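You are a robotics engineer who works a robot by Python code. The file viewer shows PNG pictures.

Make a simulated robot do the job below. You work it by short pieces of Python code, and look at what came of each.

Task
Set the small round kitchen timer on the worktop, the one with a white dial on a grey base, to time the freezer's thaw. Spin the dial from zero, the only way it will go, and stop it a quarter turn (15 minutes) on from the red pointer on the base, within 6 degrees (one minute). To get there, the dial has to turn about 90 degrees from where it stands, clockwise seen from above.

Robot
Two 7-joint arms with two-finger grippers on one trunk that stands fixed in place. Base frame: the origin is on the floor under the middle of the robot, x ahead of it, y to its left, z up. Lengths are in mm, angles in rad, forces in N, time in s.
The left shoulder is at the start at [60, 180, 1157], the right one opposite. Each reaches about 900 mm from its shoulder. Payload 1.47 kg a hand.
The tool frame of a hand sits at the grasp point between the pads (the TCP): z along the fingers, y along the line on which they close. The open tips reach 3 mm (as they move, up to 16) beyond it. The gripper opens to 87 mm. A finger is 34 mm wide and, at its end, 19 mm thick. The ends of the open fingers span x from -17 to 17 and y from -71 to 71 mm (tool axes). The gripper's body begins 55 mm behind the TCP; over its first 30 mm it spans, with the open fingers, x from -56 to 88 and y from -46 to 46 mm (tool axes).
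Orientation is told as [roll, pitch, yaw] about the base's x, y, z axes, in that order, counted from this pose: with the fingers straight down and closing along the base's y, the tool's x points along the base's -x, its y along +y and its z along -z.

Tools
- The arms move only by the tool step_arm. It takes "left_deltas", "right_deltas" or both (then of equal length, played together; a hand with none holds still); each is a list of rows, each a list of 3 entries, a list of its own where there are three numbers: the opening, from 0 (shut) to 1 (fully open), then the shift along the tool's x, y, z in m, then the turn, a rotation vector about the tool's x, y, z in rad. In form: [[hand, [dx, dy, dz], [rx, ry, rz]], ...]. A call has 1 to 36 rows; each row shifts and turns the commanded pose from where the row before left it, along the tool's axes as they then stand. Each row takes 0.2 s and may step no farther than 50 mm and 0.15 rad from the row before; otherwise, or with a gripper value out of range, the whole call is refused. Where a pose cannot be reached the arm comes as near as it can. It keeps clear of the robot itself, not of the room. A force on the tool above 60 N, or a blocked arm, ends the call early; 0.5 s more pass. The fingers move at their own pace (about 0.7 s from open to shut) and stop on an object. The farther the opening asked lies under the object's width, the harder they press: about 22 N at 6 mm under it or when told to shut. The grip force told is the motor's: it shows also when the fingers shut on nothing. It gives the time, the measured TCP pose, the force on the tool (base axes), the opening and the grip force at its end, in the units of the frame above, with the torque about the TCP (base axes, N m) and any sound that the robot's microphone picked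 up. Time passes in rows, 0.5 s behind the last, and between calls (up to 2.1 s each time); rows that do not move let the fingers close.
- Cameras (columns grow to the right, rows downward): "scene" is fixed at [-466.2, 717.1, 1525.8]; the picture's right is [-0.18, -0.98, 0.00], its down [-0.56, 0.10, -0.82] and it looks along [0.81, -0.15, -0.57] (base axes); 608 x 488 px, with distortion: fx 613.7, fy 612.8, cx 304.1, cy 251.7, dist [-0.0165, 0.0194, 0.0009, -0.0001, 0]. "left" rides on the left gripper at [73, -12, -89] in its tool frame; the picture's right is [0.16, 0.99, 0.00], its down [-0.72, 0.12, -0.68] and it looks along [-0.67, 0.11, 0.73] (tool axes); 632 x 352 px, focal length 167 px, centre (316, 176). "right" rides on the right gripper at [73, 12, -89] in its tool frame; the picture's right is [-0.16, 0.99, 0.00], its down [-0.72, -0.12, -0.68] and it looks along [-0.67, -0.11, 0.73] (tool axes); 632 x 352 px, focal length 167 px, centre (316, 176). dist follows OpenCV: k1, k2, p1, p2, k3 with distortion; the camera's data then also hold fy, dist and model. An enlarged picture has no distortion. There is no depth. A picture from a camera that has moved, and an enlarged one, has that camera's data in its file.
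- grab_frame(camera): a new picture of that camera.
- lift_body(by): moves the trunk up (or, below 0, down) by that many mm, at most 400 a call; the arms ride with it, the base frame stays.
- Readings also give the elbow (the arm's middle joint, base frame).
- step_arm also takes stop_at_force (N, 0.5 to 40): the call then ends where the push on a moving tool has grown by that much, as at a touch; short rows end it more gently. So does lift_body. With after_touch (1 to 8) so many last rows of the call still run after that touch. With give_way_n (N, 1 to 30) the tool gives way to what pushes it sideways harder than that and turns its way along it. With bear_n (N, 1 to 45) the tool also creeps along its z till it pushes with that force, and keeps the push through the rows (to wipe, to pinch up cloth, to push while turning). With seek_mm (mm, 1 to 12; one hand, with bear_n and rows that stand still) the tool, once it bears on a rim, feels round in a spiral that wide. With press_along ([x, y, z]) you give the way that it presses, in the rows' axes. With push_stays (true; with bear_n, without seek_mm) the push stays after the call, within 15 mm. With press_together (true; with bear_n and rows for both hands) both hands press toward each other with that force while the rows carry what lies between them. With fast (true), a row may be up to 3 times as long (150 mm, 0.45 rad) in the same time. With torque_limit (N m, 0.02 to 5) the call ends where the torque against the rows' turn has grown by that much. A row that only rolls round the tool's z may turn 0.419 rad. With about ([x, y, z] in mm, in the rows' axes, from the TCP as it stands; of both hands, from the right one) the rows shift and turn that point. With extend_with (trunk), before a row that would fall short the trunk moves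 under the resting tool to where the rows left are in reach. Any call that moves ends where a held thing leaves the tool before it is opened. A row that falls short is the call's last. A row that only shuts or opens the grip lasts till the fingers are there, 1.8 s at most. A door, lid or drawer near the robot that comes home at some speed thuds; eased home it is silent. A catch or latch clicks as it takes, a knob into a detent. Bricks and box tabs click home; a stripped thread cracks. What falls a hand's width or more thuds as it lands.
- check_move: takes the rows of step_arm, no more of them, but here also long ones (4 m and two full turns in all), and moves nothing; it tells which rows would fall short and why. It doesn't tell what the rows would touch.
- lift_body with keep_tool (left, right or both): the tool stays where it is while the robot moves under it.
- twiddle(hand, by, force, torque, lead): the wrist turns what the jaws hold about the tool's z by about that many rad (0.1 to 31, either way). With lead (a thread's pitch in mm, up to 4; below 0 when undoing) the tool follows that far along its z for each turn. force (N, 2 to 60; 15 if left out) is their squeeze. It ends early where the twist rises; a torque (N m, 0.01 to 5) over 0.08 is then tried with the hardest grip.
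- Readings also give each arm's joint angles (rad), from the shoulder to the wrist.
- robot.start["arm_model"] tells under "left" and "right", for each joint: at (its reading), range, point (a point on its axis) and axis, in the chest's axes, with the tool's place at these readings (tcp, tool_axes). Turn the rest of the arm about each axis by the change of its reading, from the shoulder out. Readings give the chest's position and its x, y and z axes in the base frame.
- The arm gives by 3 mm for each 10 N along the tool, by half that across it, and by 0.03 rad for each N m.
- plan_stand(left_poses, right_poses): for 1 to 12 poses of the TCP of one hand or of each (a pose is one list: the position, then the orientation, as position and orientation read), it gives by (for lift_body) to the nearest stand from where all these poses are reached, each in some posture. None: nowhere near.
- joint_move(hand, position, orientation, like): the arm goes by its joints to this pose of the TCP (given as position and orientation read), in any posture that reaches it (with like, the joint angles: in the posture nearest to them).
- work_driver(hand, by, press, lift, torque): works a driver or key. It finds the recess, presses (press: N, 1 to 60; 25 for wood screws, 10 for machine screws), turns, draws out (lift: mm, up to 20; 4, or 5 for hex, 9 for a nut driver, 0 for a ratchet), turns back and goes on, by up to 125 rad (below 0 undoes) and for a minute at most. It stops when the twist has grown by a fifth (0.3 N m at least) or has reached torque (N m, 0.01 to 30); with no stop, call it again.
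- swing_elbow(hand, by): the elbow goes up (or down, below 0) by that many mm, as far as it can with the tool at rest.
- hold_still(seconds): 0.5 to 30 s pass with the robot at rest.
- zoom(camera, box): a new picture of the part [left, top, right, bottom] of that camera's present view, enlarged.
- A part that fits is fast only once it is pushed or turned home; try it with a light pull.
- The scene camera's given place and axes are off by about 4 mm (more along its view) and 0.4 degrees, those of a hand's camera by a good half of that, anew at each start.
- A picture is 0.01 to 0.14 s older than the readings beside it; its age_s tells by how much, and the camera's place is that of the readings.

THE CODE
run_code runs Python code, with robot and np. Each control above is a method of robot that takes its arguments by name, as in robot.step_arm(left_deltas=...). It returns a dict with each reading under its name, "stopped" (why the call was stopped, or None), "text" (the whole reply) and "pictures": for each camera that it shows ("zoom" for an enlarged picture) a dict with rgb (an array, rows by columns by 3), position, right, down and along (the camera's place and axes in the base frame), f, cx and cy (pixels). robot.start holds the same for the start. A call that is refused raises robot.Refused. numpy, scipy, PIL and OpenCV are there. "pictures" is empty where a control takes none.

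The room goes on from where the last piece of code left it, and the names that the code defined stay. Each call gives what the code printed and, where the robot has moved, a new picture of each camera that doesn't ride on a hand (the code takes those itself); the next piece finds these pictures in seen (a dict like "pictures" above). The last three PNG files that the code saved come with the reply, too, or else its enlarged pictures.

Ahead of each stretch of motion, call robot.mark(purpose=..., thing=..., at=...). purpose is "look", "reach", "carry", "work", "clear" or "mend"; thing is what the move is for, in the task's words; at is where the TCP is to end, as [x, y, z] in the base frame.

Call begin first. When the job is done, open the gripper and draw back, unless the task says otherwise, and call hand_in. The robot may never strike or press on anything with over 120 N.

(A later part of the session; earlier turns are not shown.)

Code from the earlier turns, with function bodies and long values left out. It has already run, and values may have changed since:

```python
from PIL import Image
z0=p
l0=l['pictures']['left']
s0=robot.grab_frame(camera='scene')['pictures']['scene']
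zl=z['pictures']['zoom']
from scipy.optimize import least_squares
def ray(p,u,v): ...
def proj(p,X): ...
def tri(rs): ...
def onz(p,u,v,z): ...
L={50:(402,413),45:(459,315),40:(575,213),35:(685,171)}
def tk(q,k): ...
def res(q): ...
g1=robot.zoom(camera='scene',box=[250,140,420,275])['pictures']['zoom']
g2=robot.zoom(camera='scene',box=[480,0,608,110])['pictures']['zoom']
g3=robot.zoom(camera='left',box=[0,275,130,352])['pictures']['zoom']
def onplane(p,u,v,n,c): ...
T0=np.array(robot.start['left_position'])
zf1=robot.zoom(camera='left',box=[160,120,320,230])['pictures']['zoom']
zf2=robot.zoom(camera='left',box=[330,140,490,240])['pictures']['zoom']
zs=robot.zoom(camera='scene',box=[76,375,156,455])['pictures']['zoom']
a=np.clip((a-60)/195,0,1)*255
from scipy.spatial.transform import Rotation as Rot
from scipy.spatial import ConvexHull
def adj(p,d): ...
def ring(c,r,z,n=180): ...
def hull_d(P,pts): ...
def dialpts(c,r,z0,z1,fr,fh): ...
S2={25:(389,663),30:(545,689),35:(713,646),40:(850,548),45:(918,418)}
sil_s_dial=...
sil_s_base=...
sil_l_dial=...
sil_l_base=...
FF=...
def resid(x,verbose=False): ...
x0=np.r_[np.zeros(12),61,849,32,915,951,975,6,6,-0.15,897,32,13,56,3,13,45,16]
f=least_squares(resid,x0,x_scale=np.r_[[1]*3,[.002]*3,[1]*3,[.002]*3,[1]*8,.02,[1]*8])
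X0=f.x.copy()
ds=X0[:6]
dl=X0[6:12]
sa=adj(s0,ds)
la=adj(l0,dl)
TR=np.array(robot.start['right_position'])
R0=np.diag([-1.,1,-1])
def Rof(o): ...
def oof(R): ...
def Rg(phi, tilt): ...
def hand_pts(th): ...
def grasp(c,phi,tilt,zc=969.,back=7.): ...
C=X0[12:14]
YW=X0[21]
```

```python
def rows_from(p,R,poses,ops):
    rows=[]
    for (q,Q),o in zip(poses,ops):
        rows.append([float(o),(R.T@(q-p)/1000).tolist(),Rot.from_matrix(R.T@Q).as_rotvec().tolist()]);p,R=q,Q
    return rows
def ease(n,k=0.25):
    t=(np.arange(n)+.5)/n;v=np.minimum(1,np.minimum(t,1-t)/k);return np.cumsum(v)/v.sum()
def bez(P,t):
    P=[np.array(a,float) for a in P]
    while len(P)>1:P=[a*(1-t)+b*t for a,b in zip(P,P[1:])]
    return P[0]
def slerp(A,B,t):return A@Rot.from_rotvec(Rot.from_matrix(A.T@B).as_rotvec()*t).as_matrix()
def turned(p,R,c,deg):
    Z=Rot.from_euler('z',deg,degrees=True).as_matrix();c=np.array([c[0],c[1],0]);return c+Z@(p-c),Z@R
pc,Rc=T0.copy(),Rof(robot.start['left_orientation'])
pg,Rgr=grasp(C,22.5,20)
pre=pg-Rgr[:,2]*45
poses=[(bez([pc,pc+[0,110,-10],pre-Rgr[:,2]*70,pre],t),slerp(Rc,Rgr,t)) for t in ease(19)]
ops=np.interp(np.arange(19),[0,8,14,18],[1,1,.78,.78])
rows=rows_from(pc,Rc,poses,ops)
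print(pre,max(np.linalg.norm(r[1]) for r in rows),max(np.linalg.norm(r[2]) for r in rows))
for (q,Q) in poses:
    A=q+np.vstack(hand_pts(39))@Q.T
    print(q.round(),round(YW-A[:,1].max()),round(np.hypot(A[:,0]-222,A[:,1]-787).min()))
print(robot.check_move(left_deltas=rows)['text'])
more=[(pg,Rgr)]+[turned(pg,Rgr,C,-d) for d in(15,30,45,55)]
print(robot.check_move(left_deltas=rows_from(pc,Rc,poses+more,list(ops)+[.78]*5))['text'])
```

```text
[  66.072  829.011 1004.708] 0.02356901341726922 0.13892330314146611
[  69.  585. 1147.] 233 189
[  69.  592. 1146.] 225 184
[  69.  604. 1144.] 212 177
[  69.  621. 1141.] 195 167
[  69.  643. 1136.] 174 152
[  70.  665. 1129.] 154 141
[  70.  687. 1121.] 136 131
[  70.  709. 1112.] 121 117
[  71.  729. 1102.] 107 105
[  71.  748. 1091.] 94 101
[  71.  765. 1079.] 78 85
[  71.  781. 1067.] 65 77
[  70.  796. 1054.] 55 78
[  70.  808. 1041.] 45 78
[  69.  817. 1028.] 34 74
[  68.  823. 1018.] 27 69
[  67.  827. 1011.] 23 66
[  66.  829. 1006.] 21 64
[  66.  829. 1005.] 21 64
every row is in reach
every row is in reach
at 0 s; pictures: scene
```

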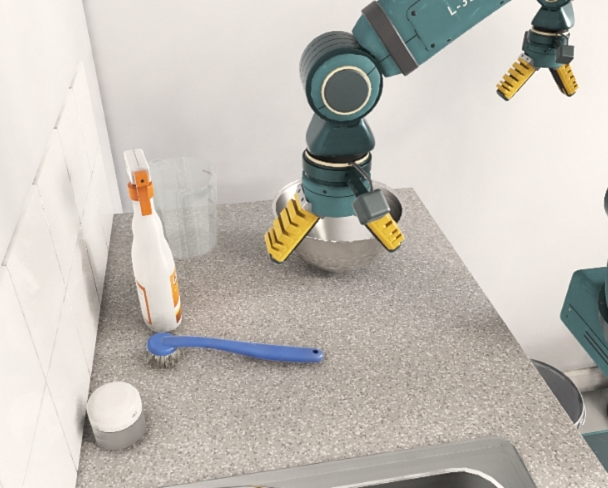

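```python
robot.mark(purpose='reach',thing='kitchen timer dial',at=pg.round(1).tolist())
r=robot.step_arm(left_deltas=rows);print(r['text'])
pc,Rc=poses[-1]
print(pc,oof(Rc))
def shots(tag,half=48):
    l=robot.grab_frame(camera='left')['pictures']['left']
    P=proj(adj(l,dl*0),np.vstack([ring(C,33,917),ring(C,33,977)]))
    lo=P.min(0)-6;hi=P.max(0)+6
    z=robot.zoom(camera='left',box=[int(lo[0]),int(lo[1]),int(hi[0]),int(hi[1])])['pictures']['zoom']
    s=robot.zoom(camera='scene',box=[66,355,166,460])['pictures']['zoom']
    Image.fromarray(l['rgb']).resize((1264,704),Image.LANCZOS).save(f'{tag}_l.png')
    Image.fromarray(z['rgb']).resize((1896,1056),Image.LANCZOS).save(f'{tag}_z.png')
    Image.fromarray(s['rgb']).resize((1216,972),Image.LANCZOS).save(f'{tag}_s.png')
    return l,z,s
l1,z1,s1=shots('a');r1=r
```

```text
t: 4.2
left_position: [65.7, 829.6, 1004.1]
left_orientation: [0.003, -0.346, 1.961]
left_ft_force: [-0.2, 0.7, -0.2]
left_ft_torque: [-0.02, 0.02, 0.01]
left_gripper_width: 69.0
left_gripper_force: 2.7
left_joint angles: [1.183, 0.564, -0.513, 1.363, 0.194, 0.607, 0.332]
left_elbow: [126.0, 477.1, 1354.8]
right_position: [530.9, 92.8, 1122.9]
right_orientation: [0.002, 0.001, -0.002]
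right_ft_force: [0.1, 0.8, 0.2]
right_ft_torque: [-0.02, 0.03, 0.01]
right_gripper_width: 86.7
right_gripper_force: 0.1
right_joint angles: [-0.623, 0.764, -0.059, 1.482, -0.279, 1.107, 0.728]
right_elbow: [288.0, -108.0, 1435.5]
left joints allow a turn about the tool's z of: [4.014, -3.142]
trunk travel left (down, up): [-156.0, 74.0]
chest position: [29.6, 0.7, 1156.6]
chest axes: [[1.0, 0.0, 0.0], [0.0, 1.0, 0.0001], [0.0, -0.0001, 1.0]]
[  66.072  829.011 1004.708] [ 0.    -0.349  1.963]
at 4 s; pictures: scene, a_l.png, a_z.png, a_s.png
```

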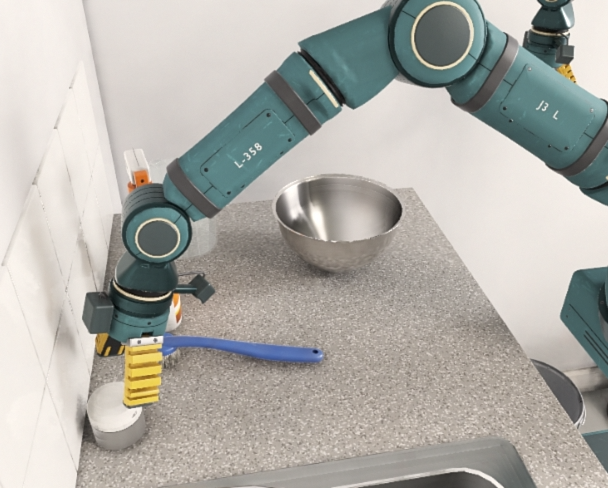

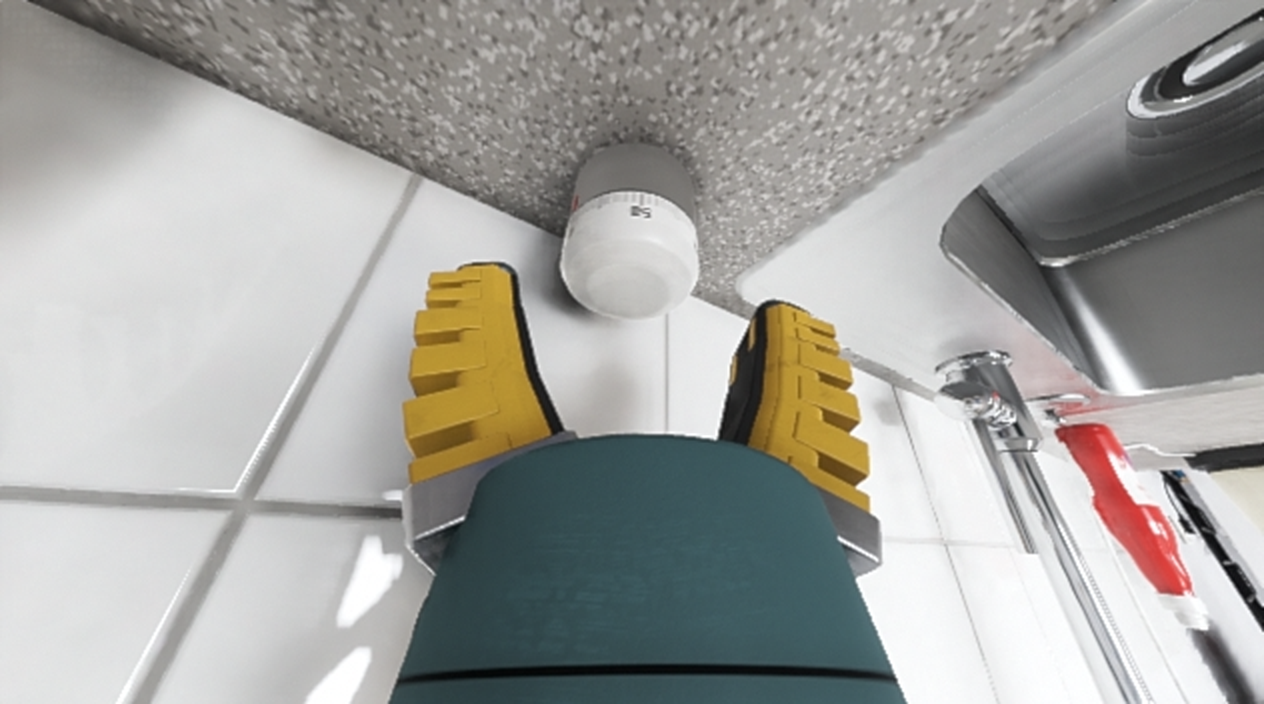

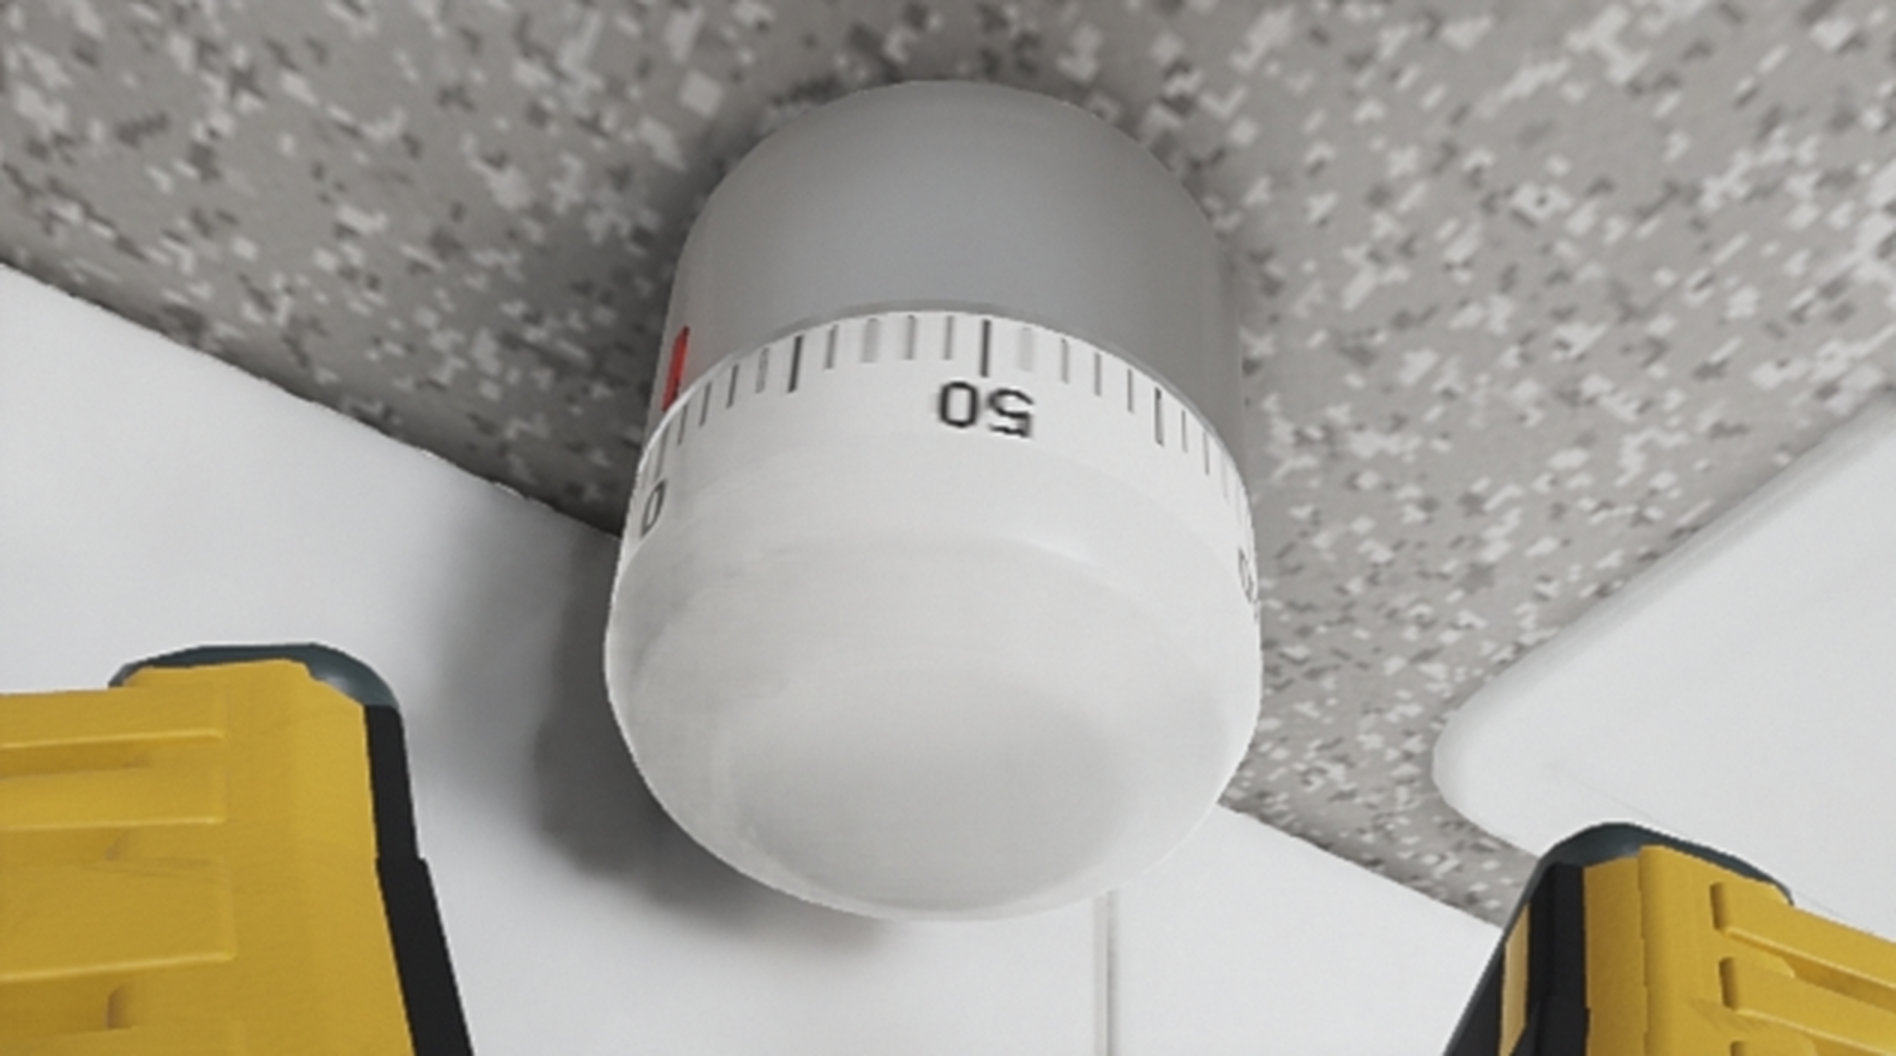

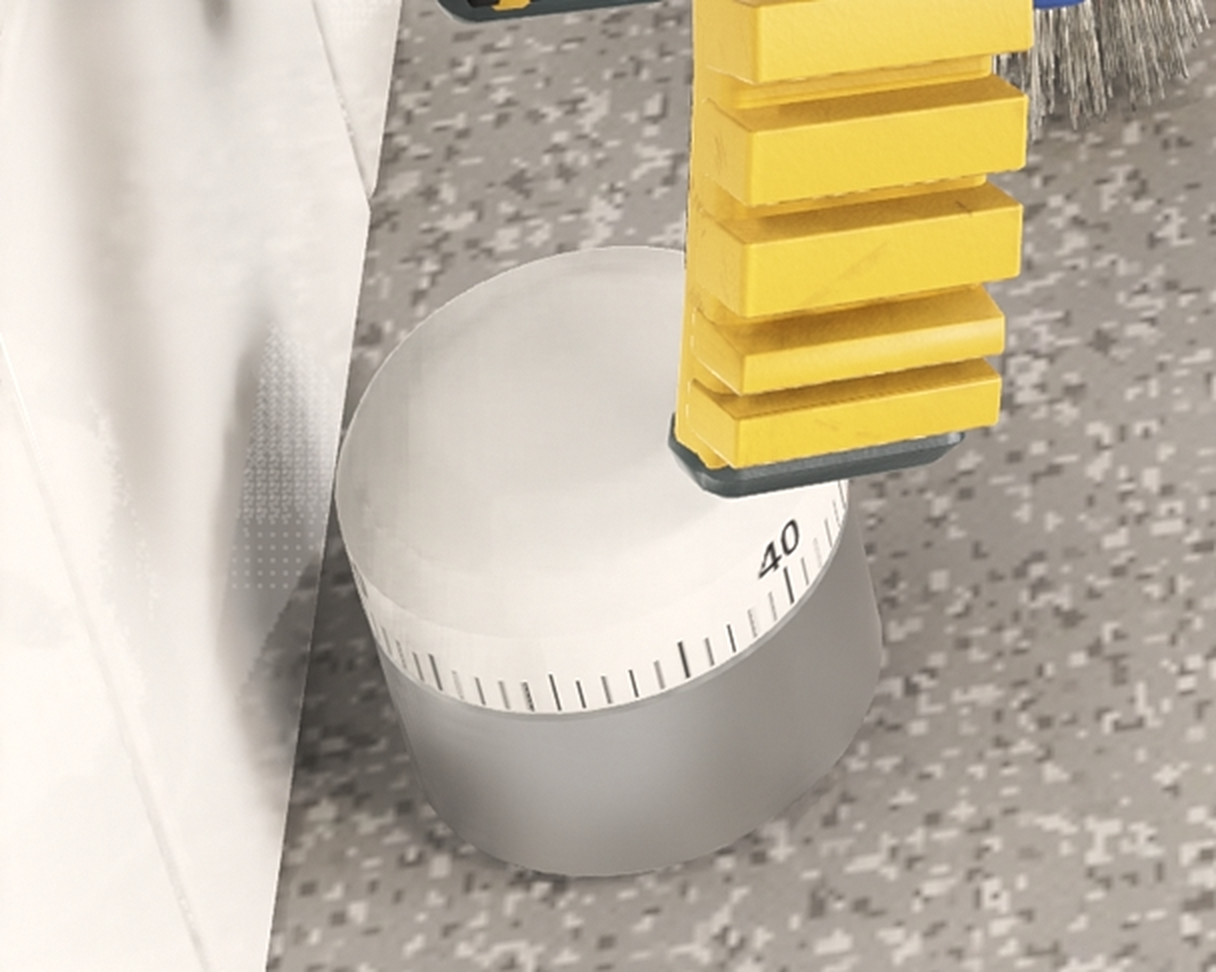

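```python
Rs=Rof(robot.start['left_orientation'])
def camR(p):return np.stack([p['right'],p['down'],p['along']],1)
def adjh(p,dl):
    M=camR(p)@np.linalg.inv(camR(l0))
    return adj(p,np.r_[M@dl[:3],M@dl[3:]])
T1=np.array(r1['left_position']);R1=Rof(r1['left_orientation'])
L1={50:(987,321),55:(800,337),45:(1158,389),51:(951,317),52:(913,317),54:(835,326),57:(736,366),58:(709,385),59:(687,403),60:(666,427),48:(1063,340),47:(1097,353),46:(1130,370),44:(1184,409)}
sd1=np.array([(605,650),(622,715),(680,800),(760,866),(850,906),(950,921),(1050,910),(1150,868),(1220,802),(1255,715),(1262,650),(622,540),(1253,530)])/3
sb1=np.array([(685,270),(720,190),(790,120),(870,86),(950,80),(1040,93),(1120,132),(1190,200),(1235,300),(665,350),(1243,400)])/3
FF1={'tip':[((399,708),-1),((1559,864),1)],'step':[((424,858),-1)]}
def resid2(x):
    R=list(resid(x[:29]));dl=x[6:12]
    cx,cy,r,zt,zd,ztop,fr,fh,a0,yw,rb=x[12:23]
    B=adjh(z1,dl);q=[cx,cy,zd+0.5,r,a0]
    for k in L1:R+=list((proj(B,tk(q,k))[0]-np.array(L1[k])/3)/1.)
    D=dialpts((cx,cy),r,zd,ztop,fr,fh);Bs=np.vstack([ring((cx,cy),rb,zt+1),ring((cx,cy),rb,zd-1)])
    R+=list(hull_d(proj(B,D),sd1))+list(hull_d(proj(B,Bs),sb1)/2)
    for u,v in[(0,262),(612,537),(1225,805),(1497,925)]:R.append((onz(B,u/3,v/3,zt)[1]-yw)/0.5)
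    R.append((onz(adjh(l1,dl),28/2,0,zt)[1]-yw)/1.5)
    w,y,z=x[29:32];R.append((w-x[23])/0.3)
    for hu,sg in FF1['tip']:
        R+=list((proj(B,T1+R1@[w,sg*y,z])[0]-np.array(hu)/3)/2)
    return np.array(R)
f=least_squares(resid2,np.r_[X0,13,38,8],x_scale=np.r_[[1]*3,[.002]*3,[1]*3,[.002]*3,[1]*8,.02,[1]*11],loss='soft_l1')
print(f.x[:12]);print(dict(zip('cx,cy,r,zt,zd,ztop,fr,fh,a0,yw,rb'.split(','),f.x[12:23].round(3).tolist())));print(f.x[23:]);print(f.fun.round(1))
print(np.sqrt(np.diag(np.linalg.inv(f.jac.T@f.jac)))[12:23])
X1=f.x.copy();ds=X1[:6];dl=X1[6:12]
B=adjh(z1,dl)
def intool(p,u,v,w,T,R):
    X=onplane(p,u,v,R[:,0],R[:,0]@T+w);return R.T@(X-T)
for u,v in[(399,708),(420,858),(468,1050),(320,645)]:print(intool(B,u/3,v/3,13.7,T1,R1))
for u,v in[(428,274),(835,326),(415,313),(852,372),(403,402)]:print('outer',intool(adjh(l1,dl),u/2,v/2,17,T1,R1))
print(intool(adjh(l1,dl),564/2,431/2,13.7,T1,R1))
print('dial centre in tool',R1.T@(np.r_[X1[12:14],960]-T1))
```

```text
[-4.605 -2.351  5.935 -0.001  0.005 -0.001  0.565 -1.036 -0.617 -0.     0.    -0.004]
{'cx': 61.406, 'cy': 849.025, 'r': 31.227, 'zt': 912.208, 'zd': 946.781, 'ztop': 971.053, 'fr': 9.497, 'fh': 11.636, 'a0': -0.117, 'yw': 894.947, 'rb': 30.758}
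[12.51  57.575  1.265 13.327 46.058 15.508 12.422 42.331  6.606]
[-1.2 -0.6  1.5 -0.2  1.  -0.3  0.3 -0.5 -0.3 -0.1  0.1 -1.3 -0.6 -0.5 -1.2 -0.   0.5  0.   0.9 -0.7  0.6  1.4  0.2 -0.1 -0.5  0.2 -5.4  4.2 -1.8
  0.2  0.8  0.  -1.1  0.6  1.8  0.8 -0.7 -2.3  2.3 -0.7 -1.   1.3 -0.5  0.4  1.5  0.1 -0.1 -0.4 -0.3 -0.2  0.2  0.7  1.6 -0.3  0.1 -0.2  0.1  1.2
  0.4  0.2  0.2  0.  -0.6 -0.6  0.   0.2 -0.5 -1.  -0.1  0.3  0.6  1.2  1.4 -0.   0.3 -0.7 -0.6 -0.1 -0.5 -0.7 -0.2 -0.1  1.  -1.4  0.3 -0.1 -1.
 -0.6 -0.1  0.1  0.2  0.2 -0.4  0.2  0.  -0.4 -0.3 -0.3  0.4  0.6 -0.  -0.2 -0.2  0.4  0.2 -0.4 -0.  -0.8 -0.2 -0.1  0.1  0.1 -0.1  0.1 -0.3 -0.3
  0.6  0.3 -0.1  0.2 -0.2  0.4  0.2  0.1  0.1  0.2  0.7  0.9 -1.4 -4.1 -3.1 -1.2  0.   0.6  0.8  1.1 -0.2  0.3  0.6 -0.2 -0.6 -0.4  0.3  0.4 -0.2
 -0.2 -0.5 -0.7 -0.2  0.1  0.1  1.1  1.8  0.1 -0.5  0.2 -0.3  1.5 -0.1  2.7  0.1]
[0.388 0.718 0.142 2.29  2.196 2.476 2.975 1.446 0.003 0.903 0.189]
[ 13.7   -42.254   4.279]
[ 13.7   -37.059 -11.929]
[ 13.7   -30.776 -28.063]
[ 13.7   -49.269  10.987]
outer [ 17.    -63.892  -6.786]
outer [17.    60.277 -5.988]
outer [ 17.    -59.459 -24.308]
outer [ 17.     55.061 -27.238]
outer [ 17.    -49.755 -50.63 ]
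[ 13.7   -19.342 -51.714]
dial centre in tool [-3.481 -3.562 48.122]
at 4 s; pictures: none, as the robot has not moved
```

```python
C=X1[12:14].copy();YW=X1[21]
fw=Rgr[:,2].copy();fw[2]=0;fw/=np.linalg.norm(fw)
pg=np.r_[C,963.]-1.5*fw
poses=[(bez([pc,pg-Rgr[:,2]*20,pg],t),Rgr) for t in ease(6,0.35)]
robot.mark(purpose='reach',thing='kitchen timer dial',at=pg.round(1).tolist())
r=robot.step_arm(left_deltas=rows_from(pc,Rc,poses,[.78]*6))
def show(r):
    print('\n'.join(s for s in r['text'].split('\n') if not s.startswith(('right','chest','trunk'))),'| stopped:',r['stopped'])
show(r);pc,Rc=poses[-1];print(pc)
l2,z2,s2=shots('b');r2=r
```

```text
t: 5.8
left_position: [60.3, 848.1, 962.2]
left_orientation: [0.003, -0.346, 1.96]
left_ft_force: [0.3, -0.6, 0.5]
left_ft_torque: [0.0, 0.01, 0.0]
left_gripper_width: 69.0
left_gripper_force: 3.1
left_joint angles: [1.248, 0.677, -0.473, 1.265, 0.234, 0.588, 0.309]
left_elbow: [124.7, 500.6, 1318.0]
left joints allow a turn about the tool's z of: [4.014, -3.142] | stopped: None
[ 61.98  847.639 963.   ]
at 6 s; pictures: scene, b_l.png, b_z.png, b_s.png
```

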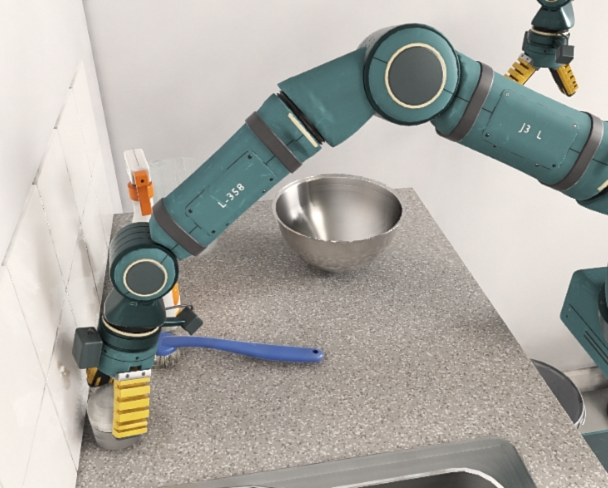

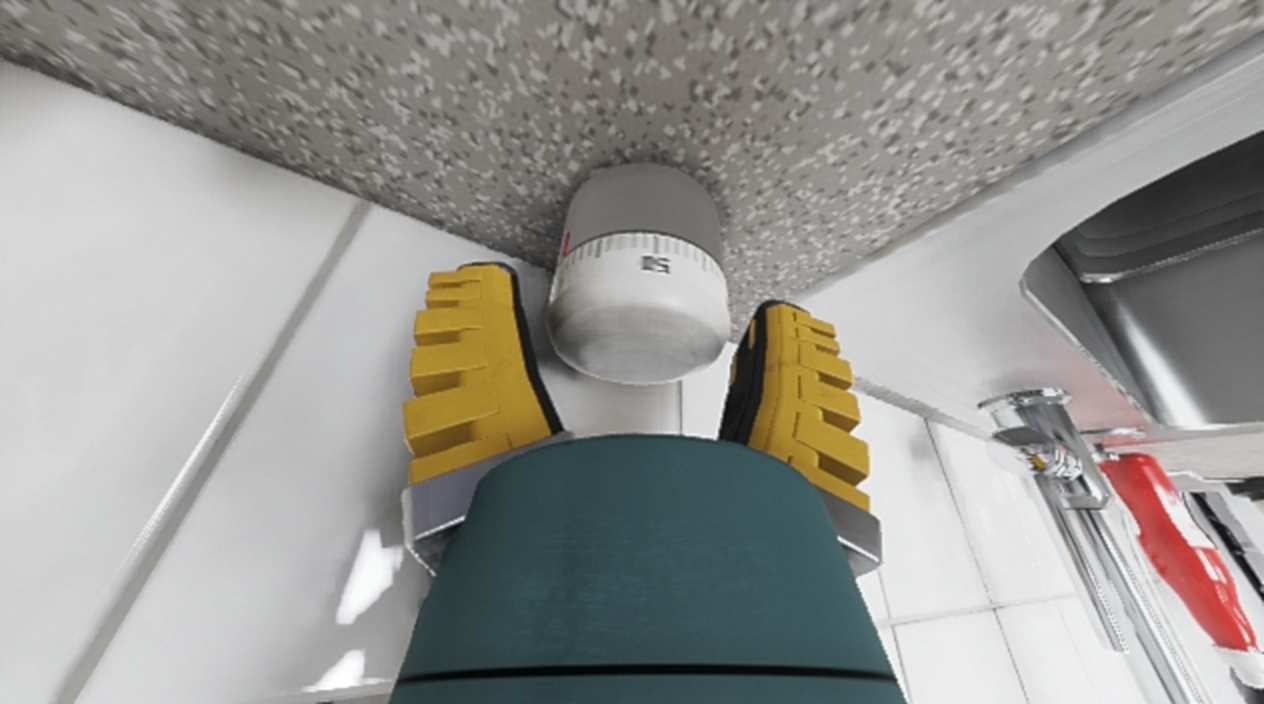

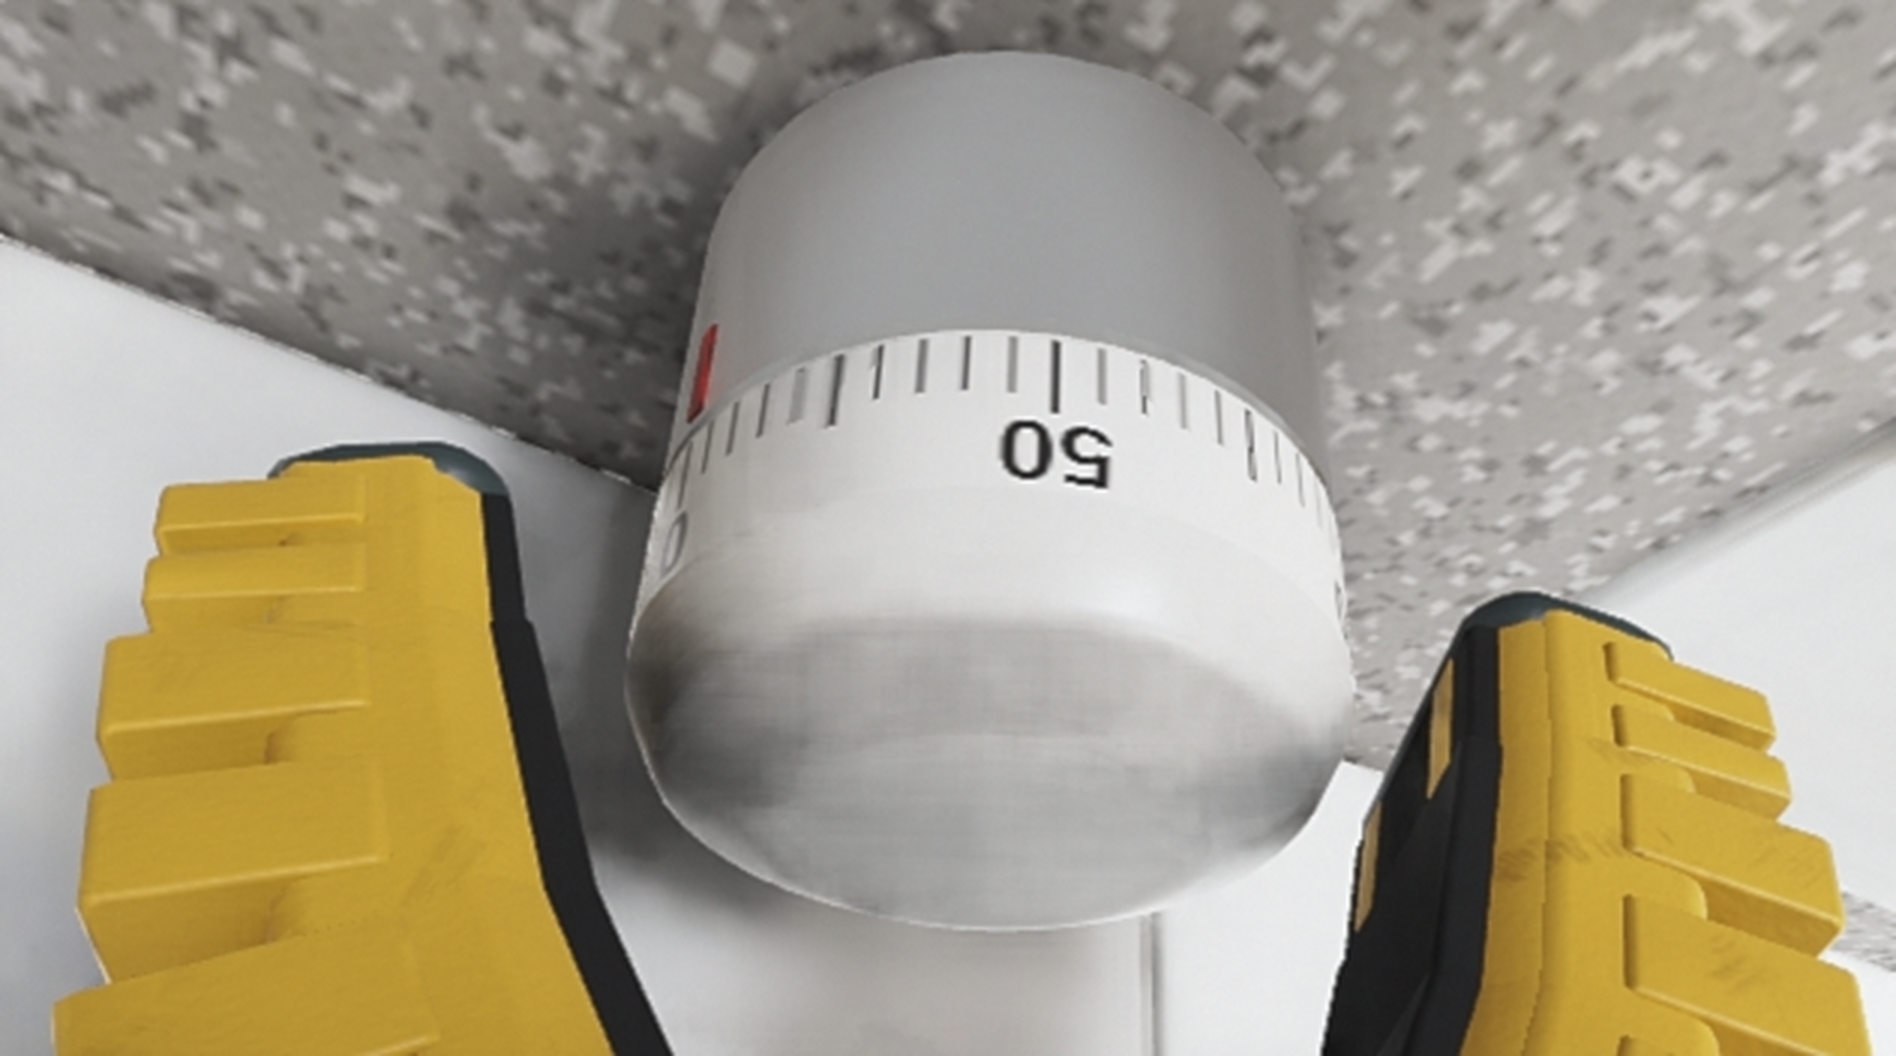

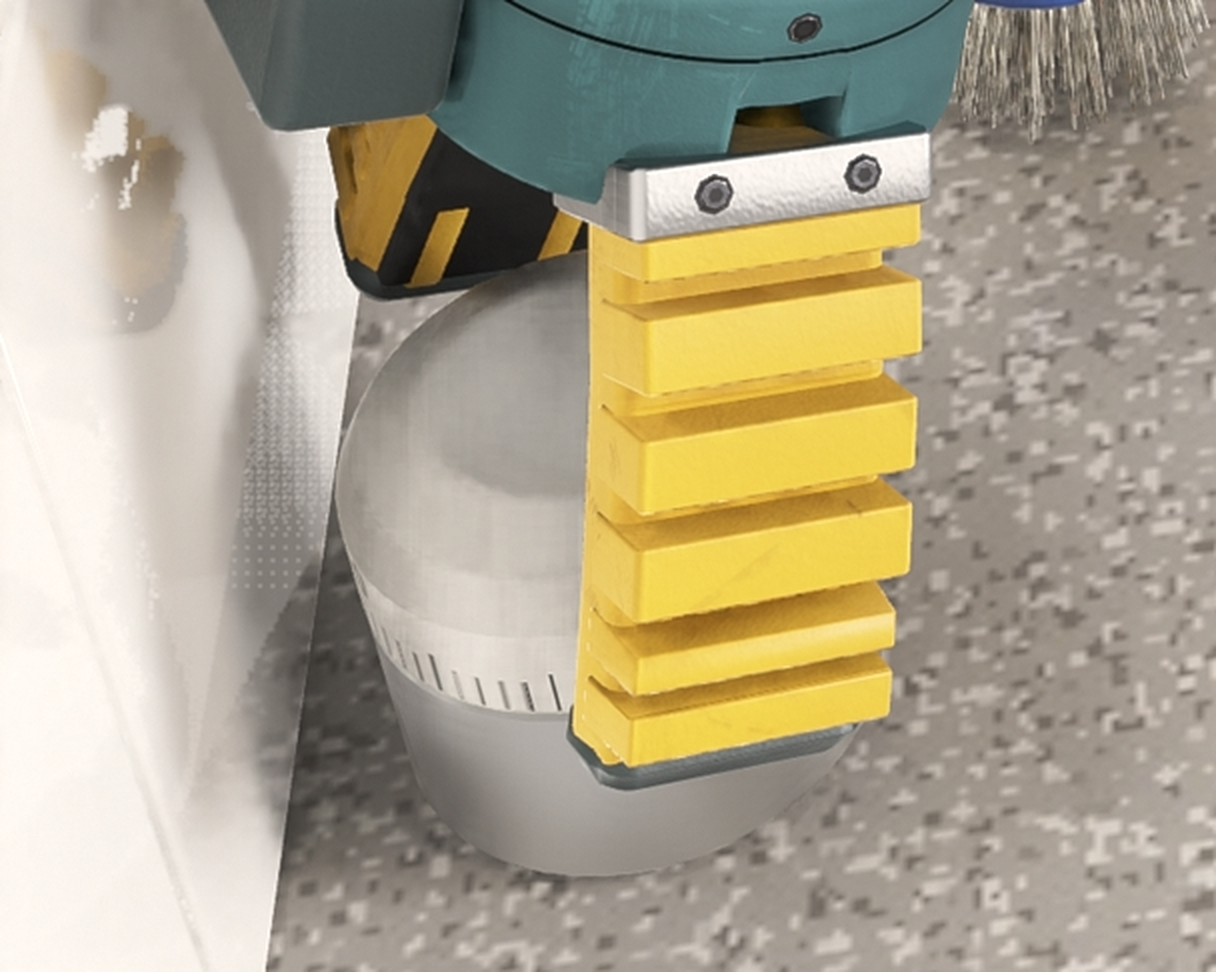

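```python
T2=np.array(r2['left_position']);R2=Rof(r2['left_orientation'])
L2={50:(1056,342),55:(840,356),45:(1249,411),51:(1012,337),52:(967,337),53:(923,339),54:(880,346),56:(802,369),57:(768,385),58:(737,403),59:(710,423),60:(688,446),49:(1101,349),48:(1143,361),47:(1182,375),46:(1218,391),44:(1277,433),43:(1299,456)}
sd2=np.array([(625,680),(640,750),(665,806),(740,865),(820,900),(920,925),(1020,931),(1140,916),(1230,880),(1310,817),(1343,750),(1355,690),(640,580),(1340,550)])/3
sb2=np.array([(712,235),(760,160),(840,92),(930,58),(1010,51),(1100,62),(1190,105),(1260,170),(1303,255),(690,350),(1317,400)])/3
pairs=[((510,497),(1464,630)),((163,487),(1768,697)),((147,560),(1785,762)),((107,640),(1829,840)),((90,790),(1855,975)),((480,492),(1500,629))]
ribs_s={1:((889,712),(632,765)),2:((893,643),(637,694)),3:((910,573),(637,623)),4:((915,465),(642,514))}
def resid3(x):
    R=list(resid2(x[:32]));dl=x[6:12];ds=x[:6]
    cx,cy,r,zt,zd,ztop,fr,fh,a0,yw,rb=x[12:23]
    B=adjh(z2,dl);q=[cx,cy,zd+0.5,r,a0]
    for k in L2:R+=list((proj(B,tk(q,k))[0]-np.array(L2[k])/3)/.7)
    D=dialpts((cx,cy),r,zd,ztop,fr,fh);Bs=np.vstack([ring((cx,cy),rb,zt+1),ring((cx,cy),rb,zd-1)])
    R+=list(hull_d(proj(B,D),sd2)/1.5)+list(hull_d(proj(B,Bs),sb2)/2)
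    for u,v in[(0,235),(655,490),(1345,762)]:R.append((onz(B,u/3,v/3,zt)[1]-yw)/0.5)
    for i,(a,b) in enumerate(pairs):
        w,y,z=x[32+3*i:35+3*i]
        for hu,sg in((a,-1),(b,1)):R+=list((proj(B,T2+R2@[w,sg*y,z])[0]-np.array(hu)/3)/2.5)
        if i in ribs_s:
            for su,sg in zip(ribs_s[i],(1,-1)):R+=list((proj(adj(s2,ds),T2+R2@[w*sg,y,z])[0]-np.array(su)/2)/2)
        else:R.append((w-13)/2)
    return np.array(R)
xi=np.r_[X1,13,42,5,16,62,-6,16,60,-14,17,58,-25,17,55,-38,13,44,5]
f=least_squares(resid3,xi,x_scale=np.r_[[1]*3,[.002]*3,[1]*3,[.002]*3,[1]*8,.02,[1]*29],loss='soft_l1')
print(f.x[:12]);print(dict(zip('cx,cy,r,zt,zd,ztop,fr,fh,a0,yw,rb'.split(','),f.x[12:23].round(3).tolist())));print(f.x[23:].reshape(-1,3));print(f.fun.round(1))
print(np.sqrt(np.diag(np.linalg.inv(f.jac.T@f.jac)))[12:23])
X2=f.x.copy();ds=X2[:6];dl=X2[6:12]
print('dial centre in tool',R2.T@(np.r_[X2[12:14],960]-T2))
```

```text
[-12.956  -1.329  -3.06    0.002   0.003  -0.001   0.949  -2.889 -13.559   0.01    0.001   0.008]
{'cx': 58.615, 'cy': 853.16, 'r': 31.437, 'zt': 899.673, 'zd': 934.443, 'ztop': 958.779, 'fr': 9.514, 'fh': 11.578, 'a0': -0.111, 'yw': 899.546, 'rb': 30.91}
[[ 10.979  58.517 -13.497]
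 [ 12.253  46.825   1.411]
 [ 10.903  43.1    21.604]
 [ 11.559  41.928  21.574]
 [ 16.548  62.371   8.573]
 [ 16.478  59.602  -0.155]
 [ 17.4    57.735  -9.791]
 [ 17.402  52.86  -22.636]
 [ 12.773  44.024  20.063]]
[-3.2 -0.3 -0.8  0.3  0.6 -0.1  0.5 -1.4 -6.8  3.4  0.4  2.7  0.  -0.2 -0.5 -0.3  0.9 -0.7  1.  -1.6  0.1  0.6  0.8 -0.4  0.3 -0.1 -4.6  4.  -1.2
  0.   0.7 -0.  -0.9  1.1  2.3  1.4 -0.1 -1.6  2.9 -0.1 -1.2  1.8 -0.2  0.9  2.   0.7  0.5 -0.  -0.2 -0.4 -0.1  0.5  2.1 -0.   0.3  0.   0.3  1.4
  0.6  0.5  0.4  0.3 -0.3 -0.3  0.   0.2 -0.5 -1.  -0.2  0.3  0.7  1.2  1.5  0.1  0.5 -0.9  2.6  0.2  0.  -0.8 -0.7  0.2  1.2 -3.1  0.7  0.1 -1.1
 -0.8 -0.4 -0.2  0.5  0.2 -0.9  0.3  0.5 -0.7 -0.5 -0.7  1.3  3.   0.5  1.8  0.1  2.6  0.9  1.9  0.4  1.5  0.2  2.   0.5  1.8  0.2  1.7 -0.   1.1
  0.8  1.5  0.2  2.6  0.4  2.8  0.8  2.4  0.8  2.3  1.4  1.9 -0.8 -4.1 -3.5 -1.7 -0.7 -0.3 -0.4 -0.5 -2.  -1.5  1.6 -1.6 -0.4 -0.1  0.6  0.7 -0.1
 -0.2 -0.6 -0.9 -0.4  0.4 -0.3  1.8  1.2 -2.5 -4.2  1.3 -0.3  0.9 -0.5  1.   0.4  0.4 -0.3 -1.5 -0.3 -0.6  0.2 -0.1 -0.  -0.3 -0.4 -0.7  0.  -0.9
 -0.3 -1.5 -0.4 -1.7 -0.6 -1.4 -0.6 -0.9 -0.7 -0.6 -1.6 -0.1  0.2 -0.2 -0.1 -0.3  0.1 -0.7  0.6 -1.2 -0.2 -1.1 -0.5 -0.5 -0.6  0.7 -0.5 -0.6  0.1
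  0.3  0.3 -0.1  0.6  0.2  0.9 -0.7  0.4 -0.4 -1.7 -1.1 -0.5 -0.4  0.  -0.4 -0.4  0.6 -0.4  0.2  1.1 -0.6 -2.   0.4  0.   0.5 -0.1 -0.7  0.8  0.1
  0.5  1.   0.2  0.3 -0.3  0.1  1.4  0.2  0.7  1.3  0.3  0.4 -0.3  0.2  1.4 -0.1  1.1  1.1  0.   0.1 -0.2  0.3  2.   0.1  1.7  0.9 -0.   0.5 -0.3
  0.2  0.1 -0.3  0.   0.3 -0.1]
[0.453 0.978 0.132 3.132 3.03  2.97  2.05  0.94  0.003 1.196 0.169]
dial centre in tool [-4.26  -0.373  3.873]
at 6 s; pictures: none, as the robot has not moved
```

```python
z1o,z2o,zlo,T1o,T2o,R1o,R2o=dict(z1),dict(z2),dict(zl),T1.copy(),T2.copy(),R1.copy(),R2.copy()
def moved(p,T,R,d):
    Q=Rot.from_rotvec(d[3:]).as_matrix();q=dict(p);q['position']=T+d[:3]+Q@(p['position']-T)
    for k in('right','down','along'):q[k]=Q@p[k]
    return q,T+d[:3],Q@R
print('cam in tool',Rs.T@(l0['position']-T0),R1o.T@(z1o['position']-T1o),R2o.T@(z2o['position']-T2o))
def resid4(x):
    global z1,z2,T1,T2,R1,R2
    z1,T1,R1=moved(z1o,T1o,R1o,x[50:56]);z2,T2,R2=moved(z2o,T2o,R2o,x[56:62])
    R=resid3(x[:50]);d=R[12:]
    d=np.sign(d)*np.sqrt(2*(np.sqrt(1+d*d)-1))
    s=np.r_[[.5]*3,[.0015]*3]
    return np.r_[R[:12],d,x[50:56]/s,x[56:62]/s,(x[25]-2)/1.]
f=least_squares(resid4,np.r_[xi,np.zeros(12)],x_scale=np.r_[[1]*3,[.002]*3,[1]*3,[.002]*3,[1]*8,.02,[1]*29,[1]*3,[.002]*3,[1]*3,[.002]*3])
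print(f.x[:12]);print(dict(zip('cx,cy,r,zt,zd,ztop,fr,fh,a0,yw,rb'.split(','),f.x[12:23].round(3).tolist())));print(f.x[23:].reshape(-1,3));print(f.cost,np.abs(f.fun).max())
print(np.sqrt(np.diag(np.linalg.inv(f.jac.T@f.jac)))[12:23])
X2=f.x.copy();ds=X2[:6];dl=X2[6:12];resid4(X2)
print('dial centre in tool',R2.T@(np.r_[X2[12:14],960]-T2),T2)
```

```text
cam in tool [ 72.533 -11.664 -90.484] [ 73.636 -13.648 -91.324] [ 73.707 -12.827 -89.965]
[-5.259 -1.714  5.969 -0.002  0.004 -0.001  1.279 -0.621 -0.159 -0.     0.003 -0.002]
{'cx': 60.77, 'cy': 848.889, 'r': 31.211, 'zt': 913.203, 'zd': 947.703, 'ztop': 971.746, 'fr': 9.127, 'fh': 11.445, 'a0': -0.117, 'yw': 894.664, 'rb': 30.718}
[[ 12.147  57.544   1.673]
 [ 12.822  46.095  15.702]
 [ 12.078  41.984   6.045]
 [ 12.35   41.049   6.597]
 [ 16.411  62.1    -4.734]
 [ 16.328  59.374 -13.426]
 [ 17.213  57.482 -22.992]
 [ 17.168  52.633 -35.803]
 [ 13.437  43.175   5.278]
 [ -0.071  -0.042   0.464]
 [ -0.      0.001  -0.001]
 [  0.964   0.316   0.346]
 [ -0.001   0.001   0.   ]]
57.058678356075504 3.039037228437546
[0.335 0.505 0.098 1.303 1.201 1.339 1.71  0.81  0.002 0.682 0.147]
dial centre in tool [0.275 0.267 2.608] [ 61.264 848.416 962.546]
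at 6 s; pictures: none, as the robot has not moved
```

```python
C=X2[12:14].copy();YW=X2[21];RD=X2[14];ZD=X2[16];A0=X2[20]
robot.mark(purpose='reach',thing='kitchen timer dial',at=pc.round(1).tolist())
G=0.56
r=robot.step_arm(left_deltas=[[G,[0,0,0],[0,0,0]]]);show(r)
l3,z3,s3=shots('c');r3=r
```

```text
t: 6.5
left_position: [61.3, 846.5, 963.6]
left_orientation: [0.003, -0.346, 1.96]
left_ft_force: [0.0, 0.9, 0.8]
left_mean force: [0.12, -0.04, 0.39]
left_ft_torque: [0.0, 0.0, 0.02]
left_gripper_width: 56.1
left_gripper_force: 14.9
left_joint angles: [1.246, 0.675, -0.473, 1.269, 0.234, 0.586, 0.309]
left_elbow: [124.7, 500.6, 1318.0]
left joints allow a turn about the tool's z of: [4.014, -3.142] | stopped: None
at 7 s; pictures: scene, c_l.png, c_z.png, c_s.png
```

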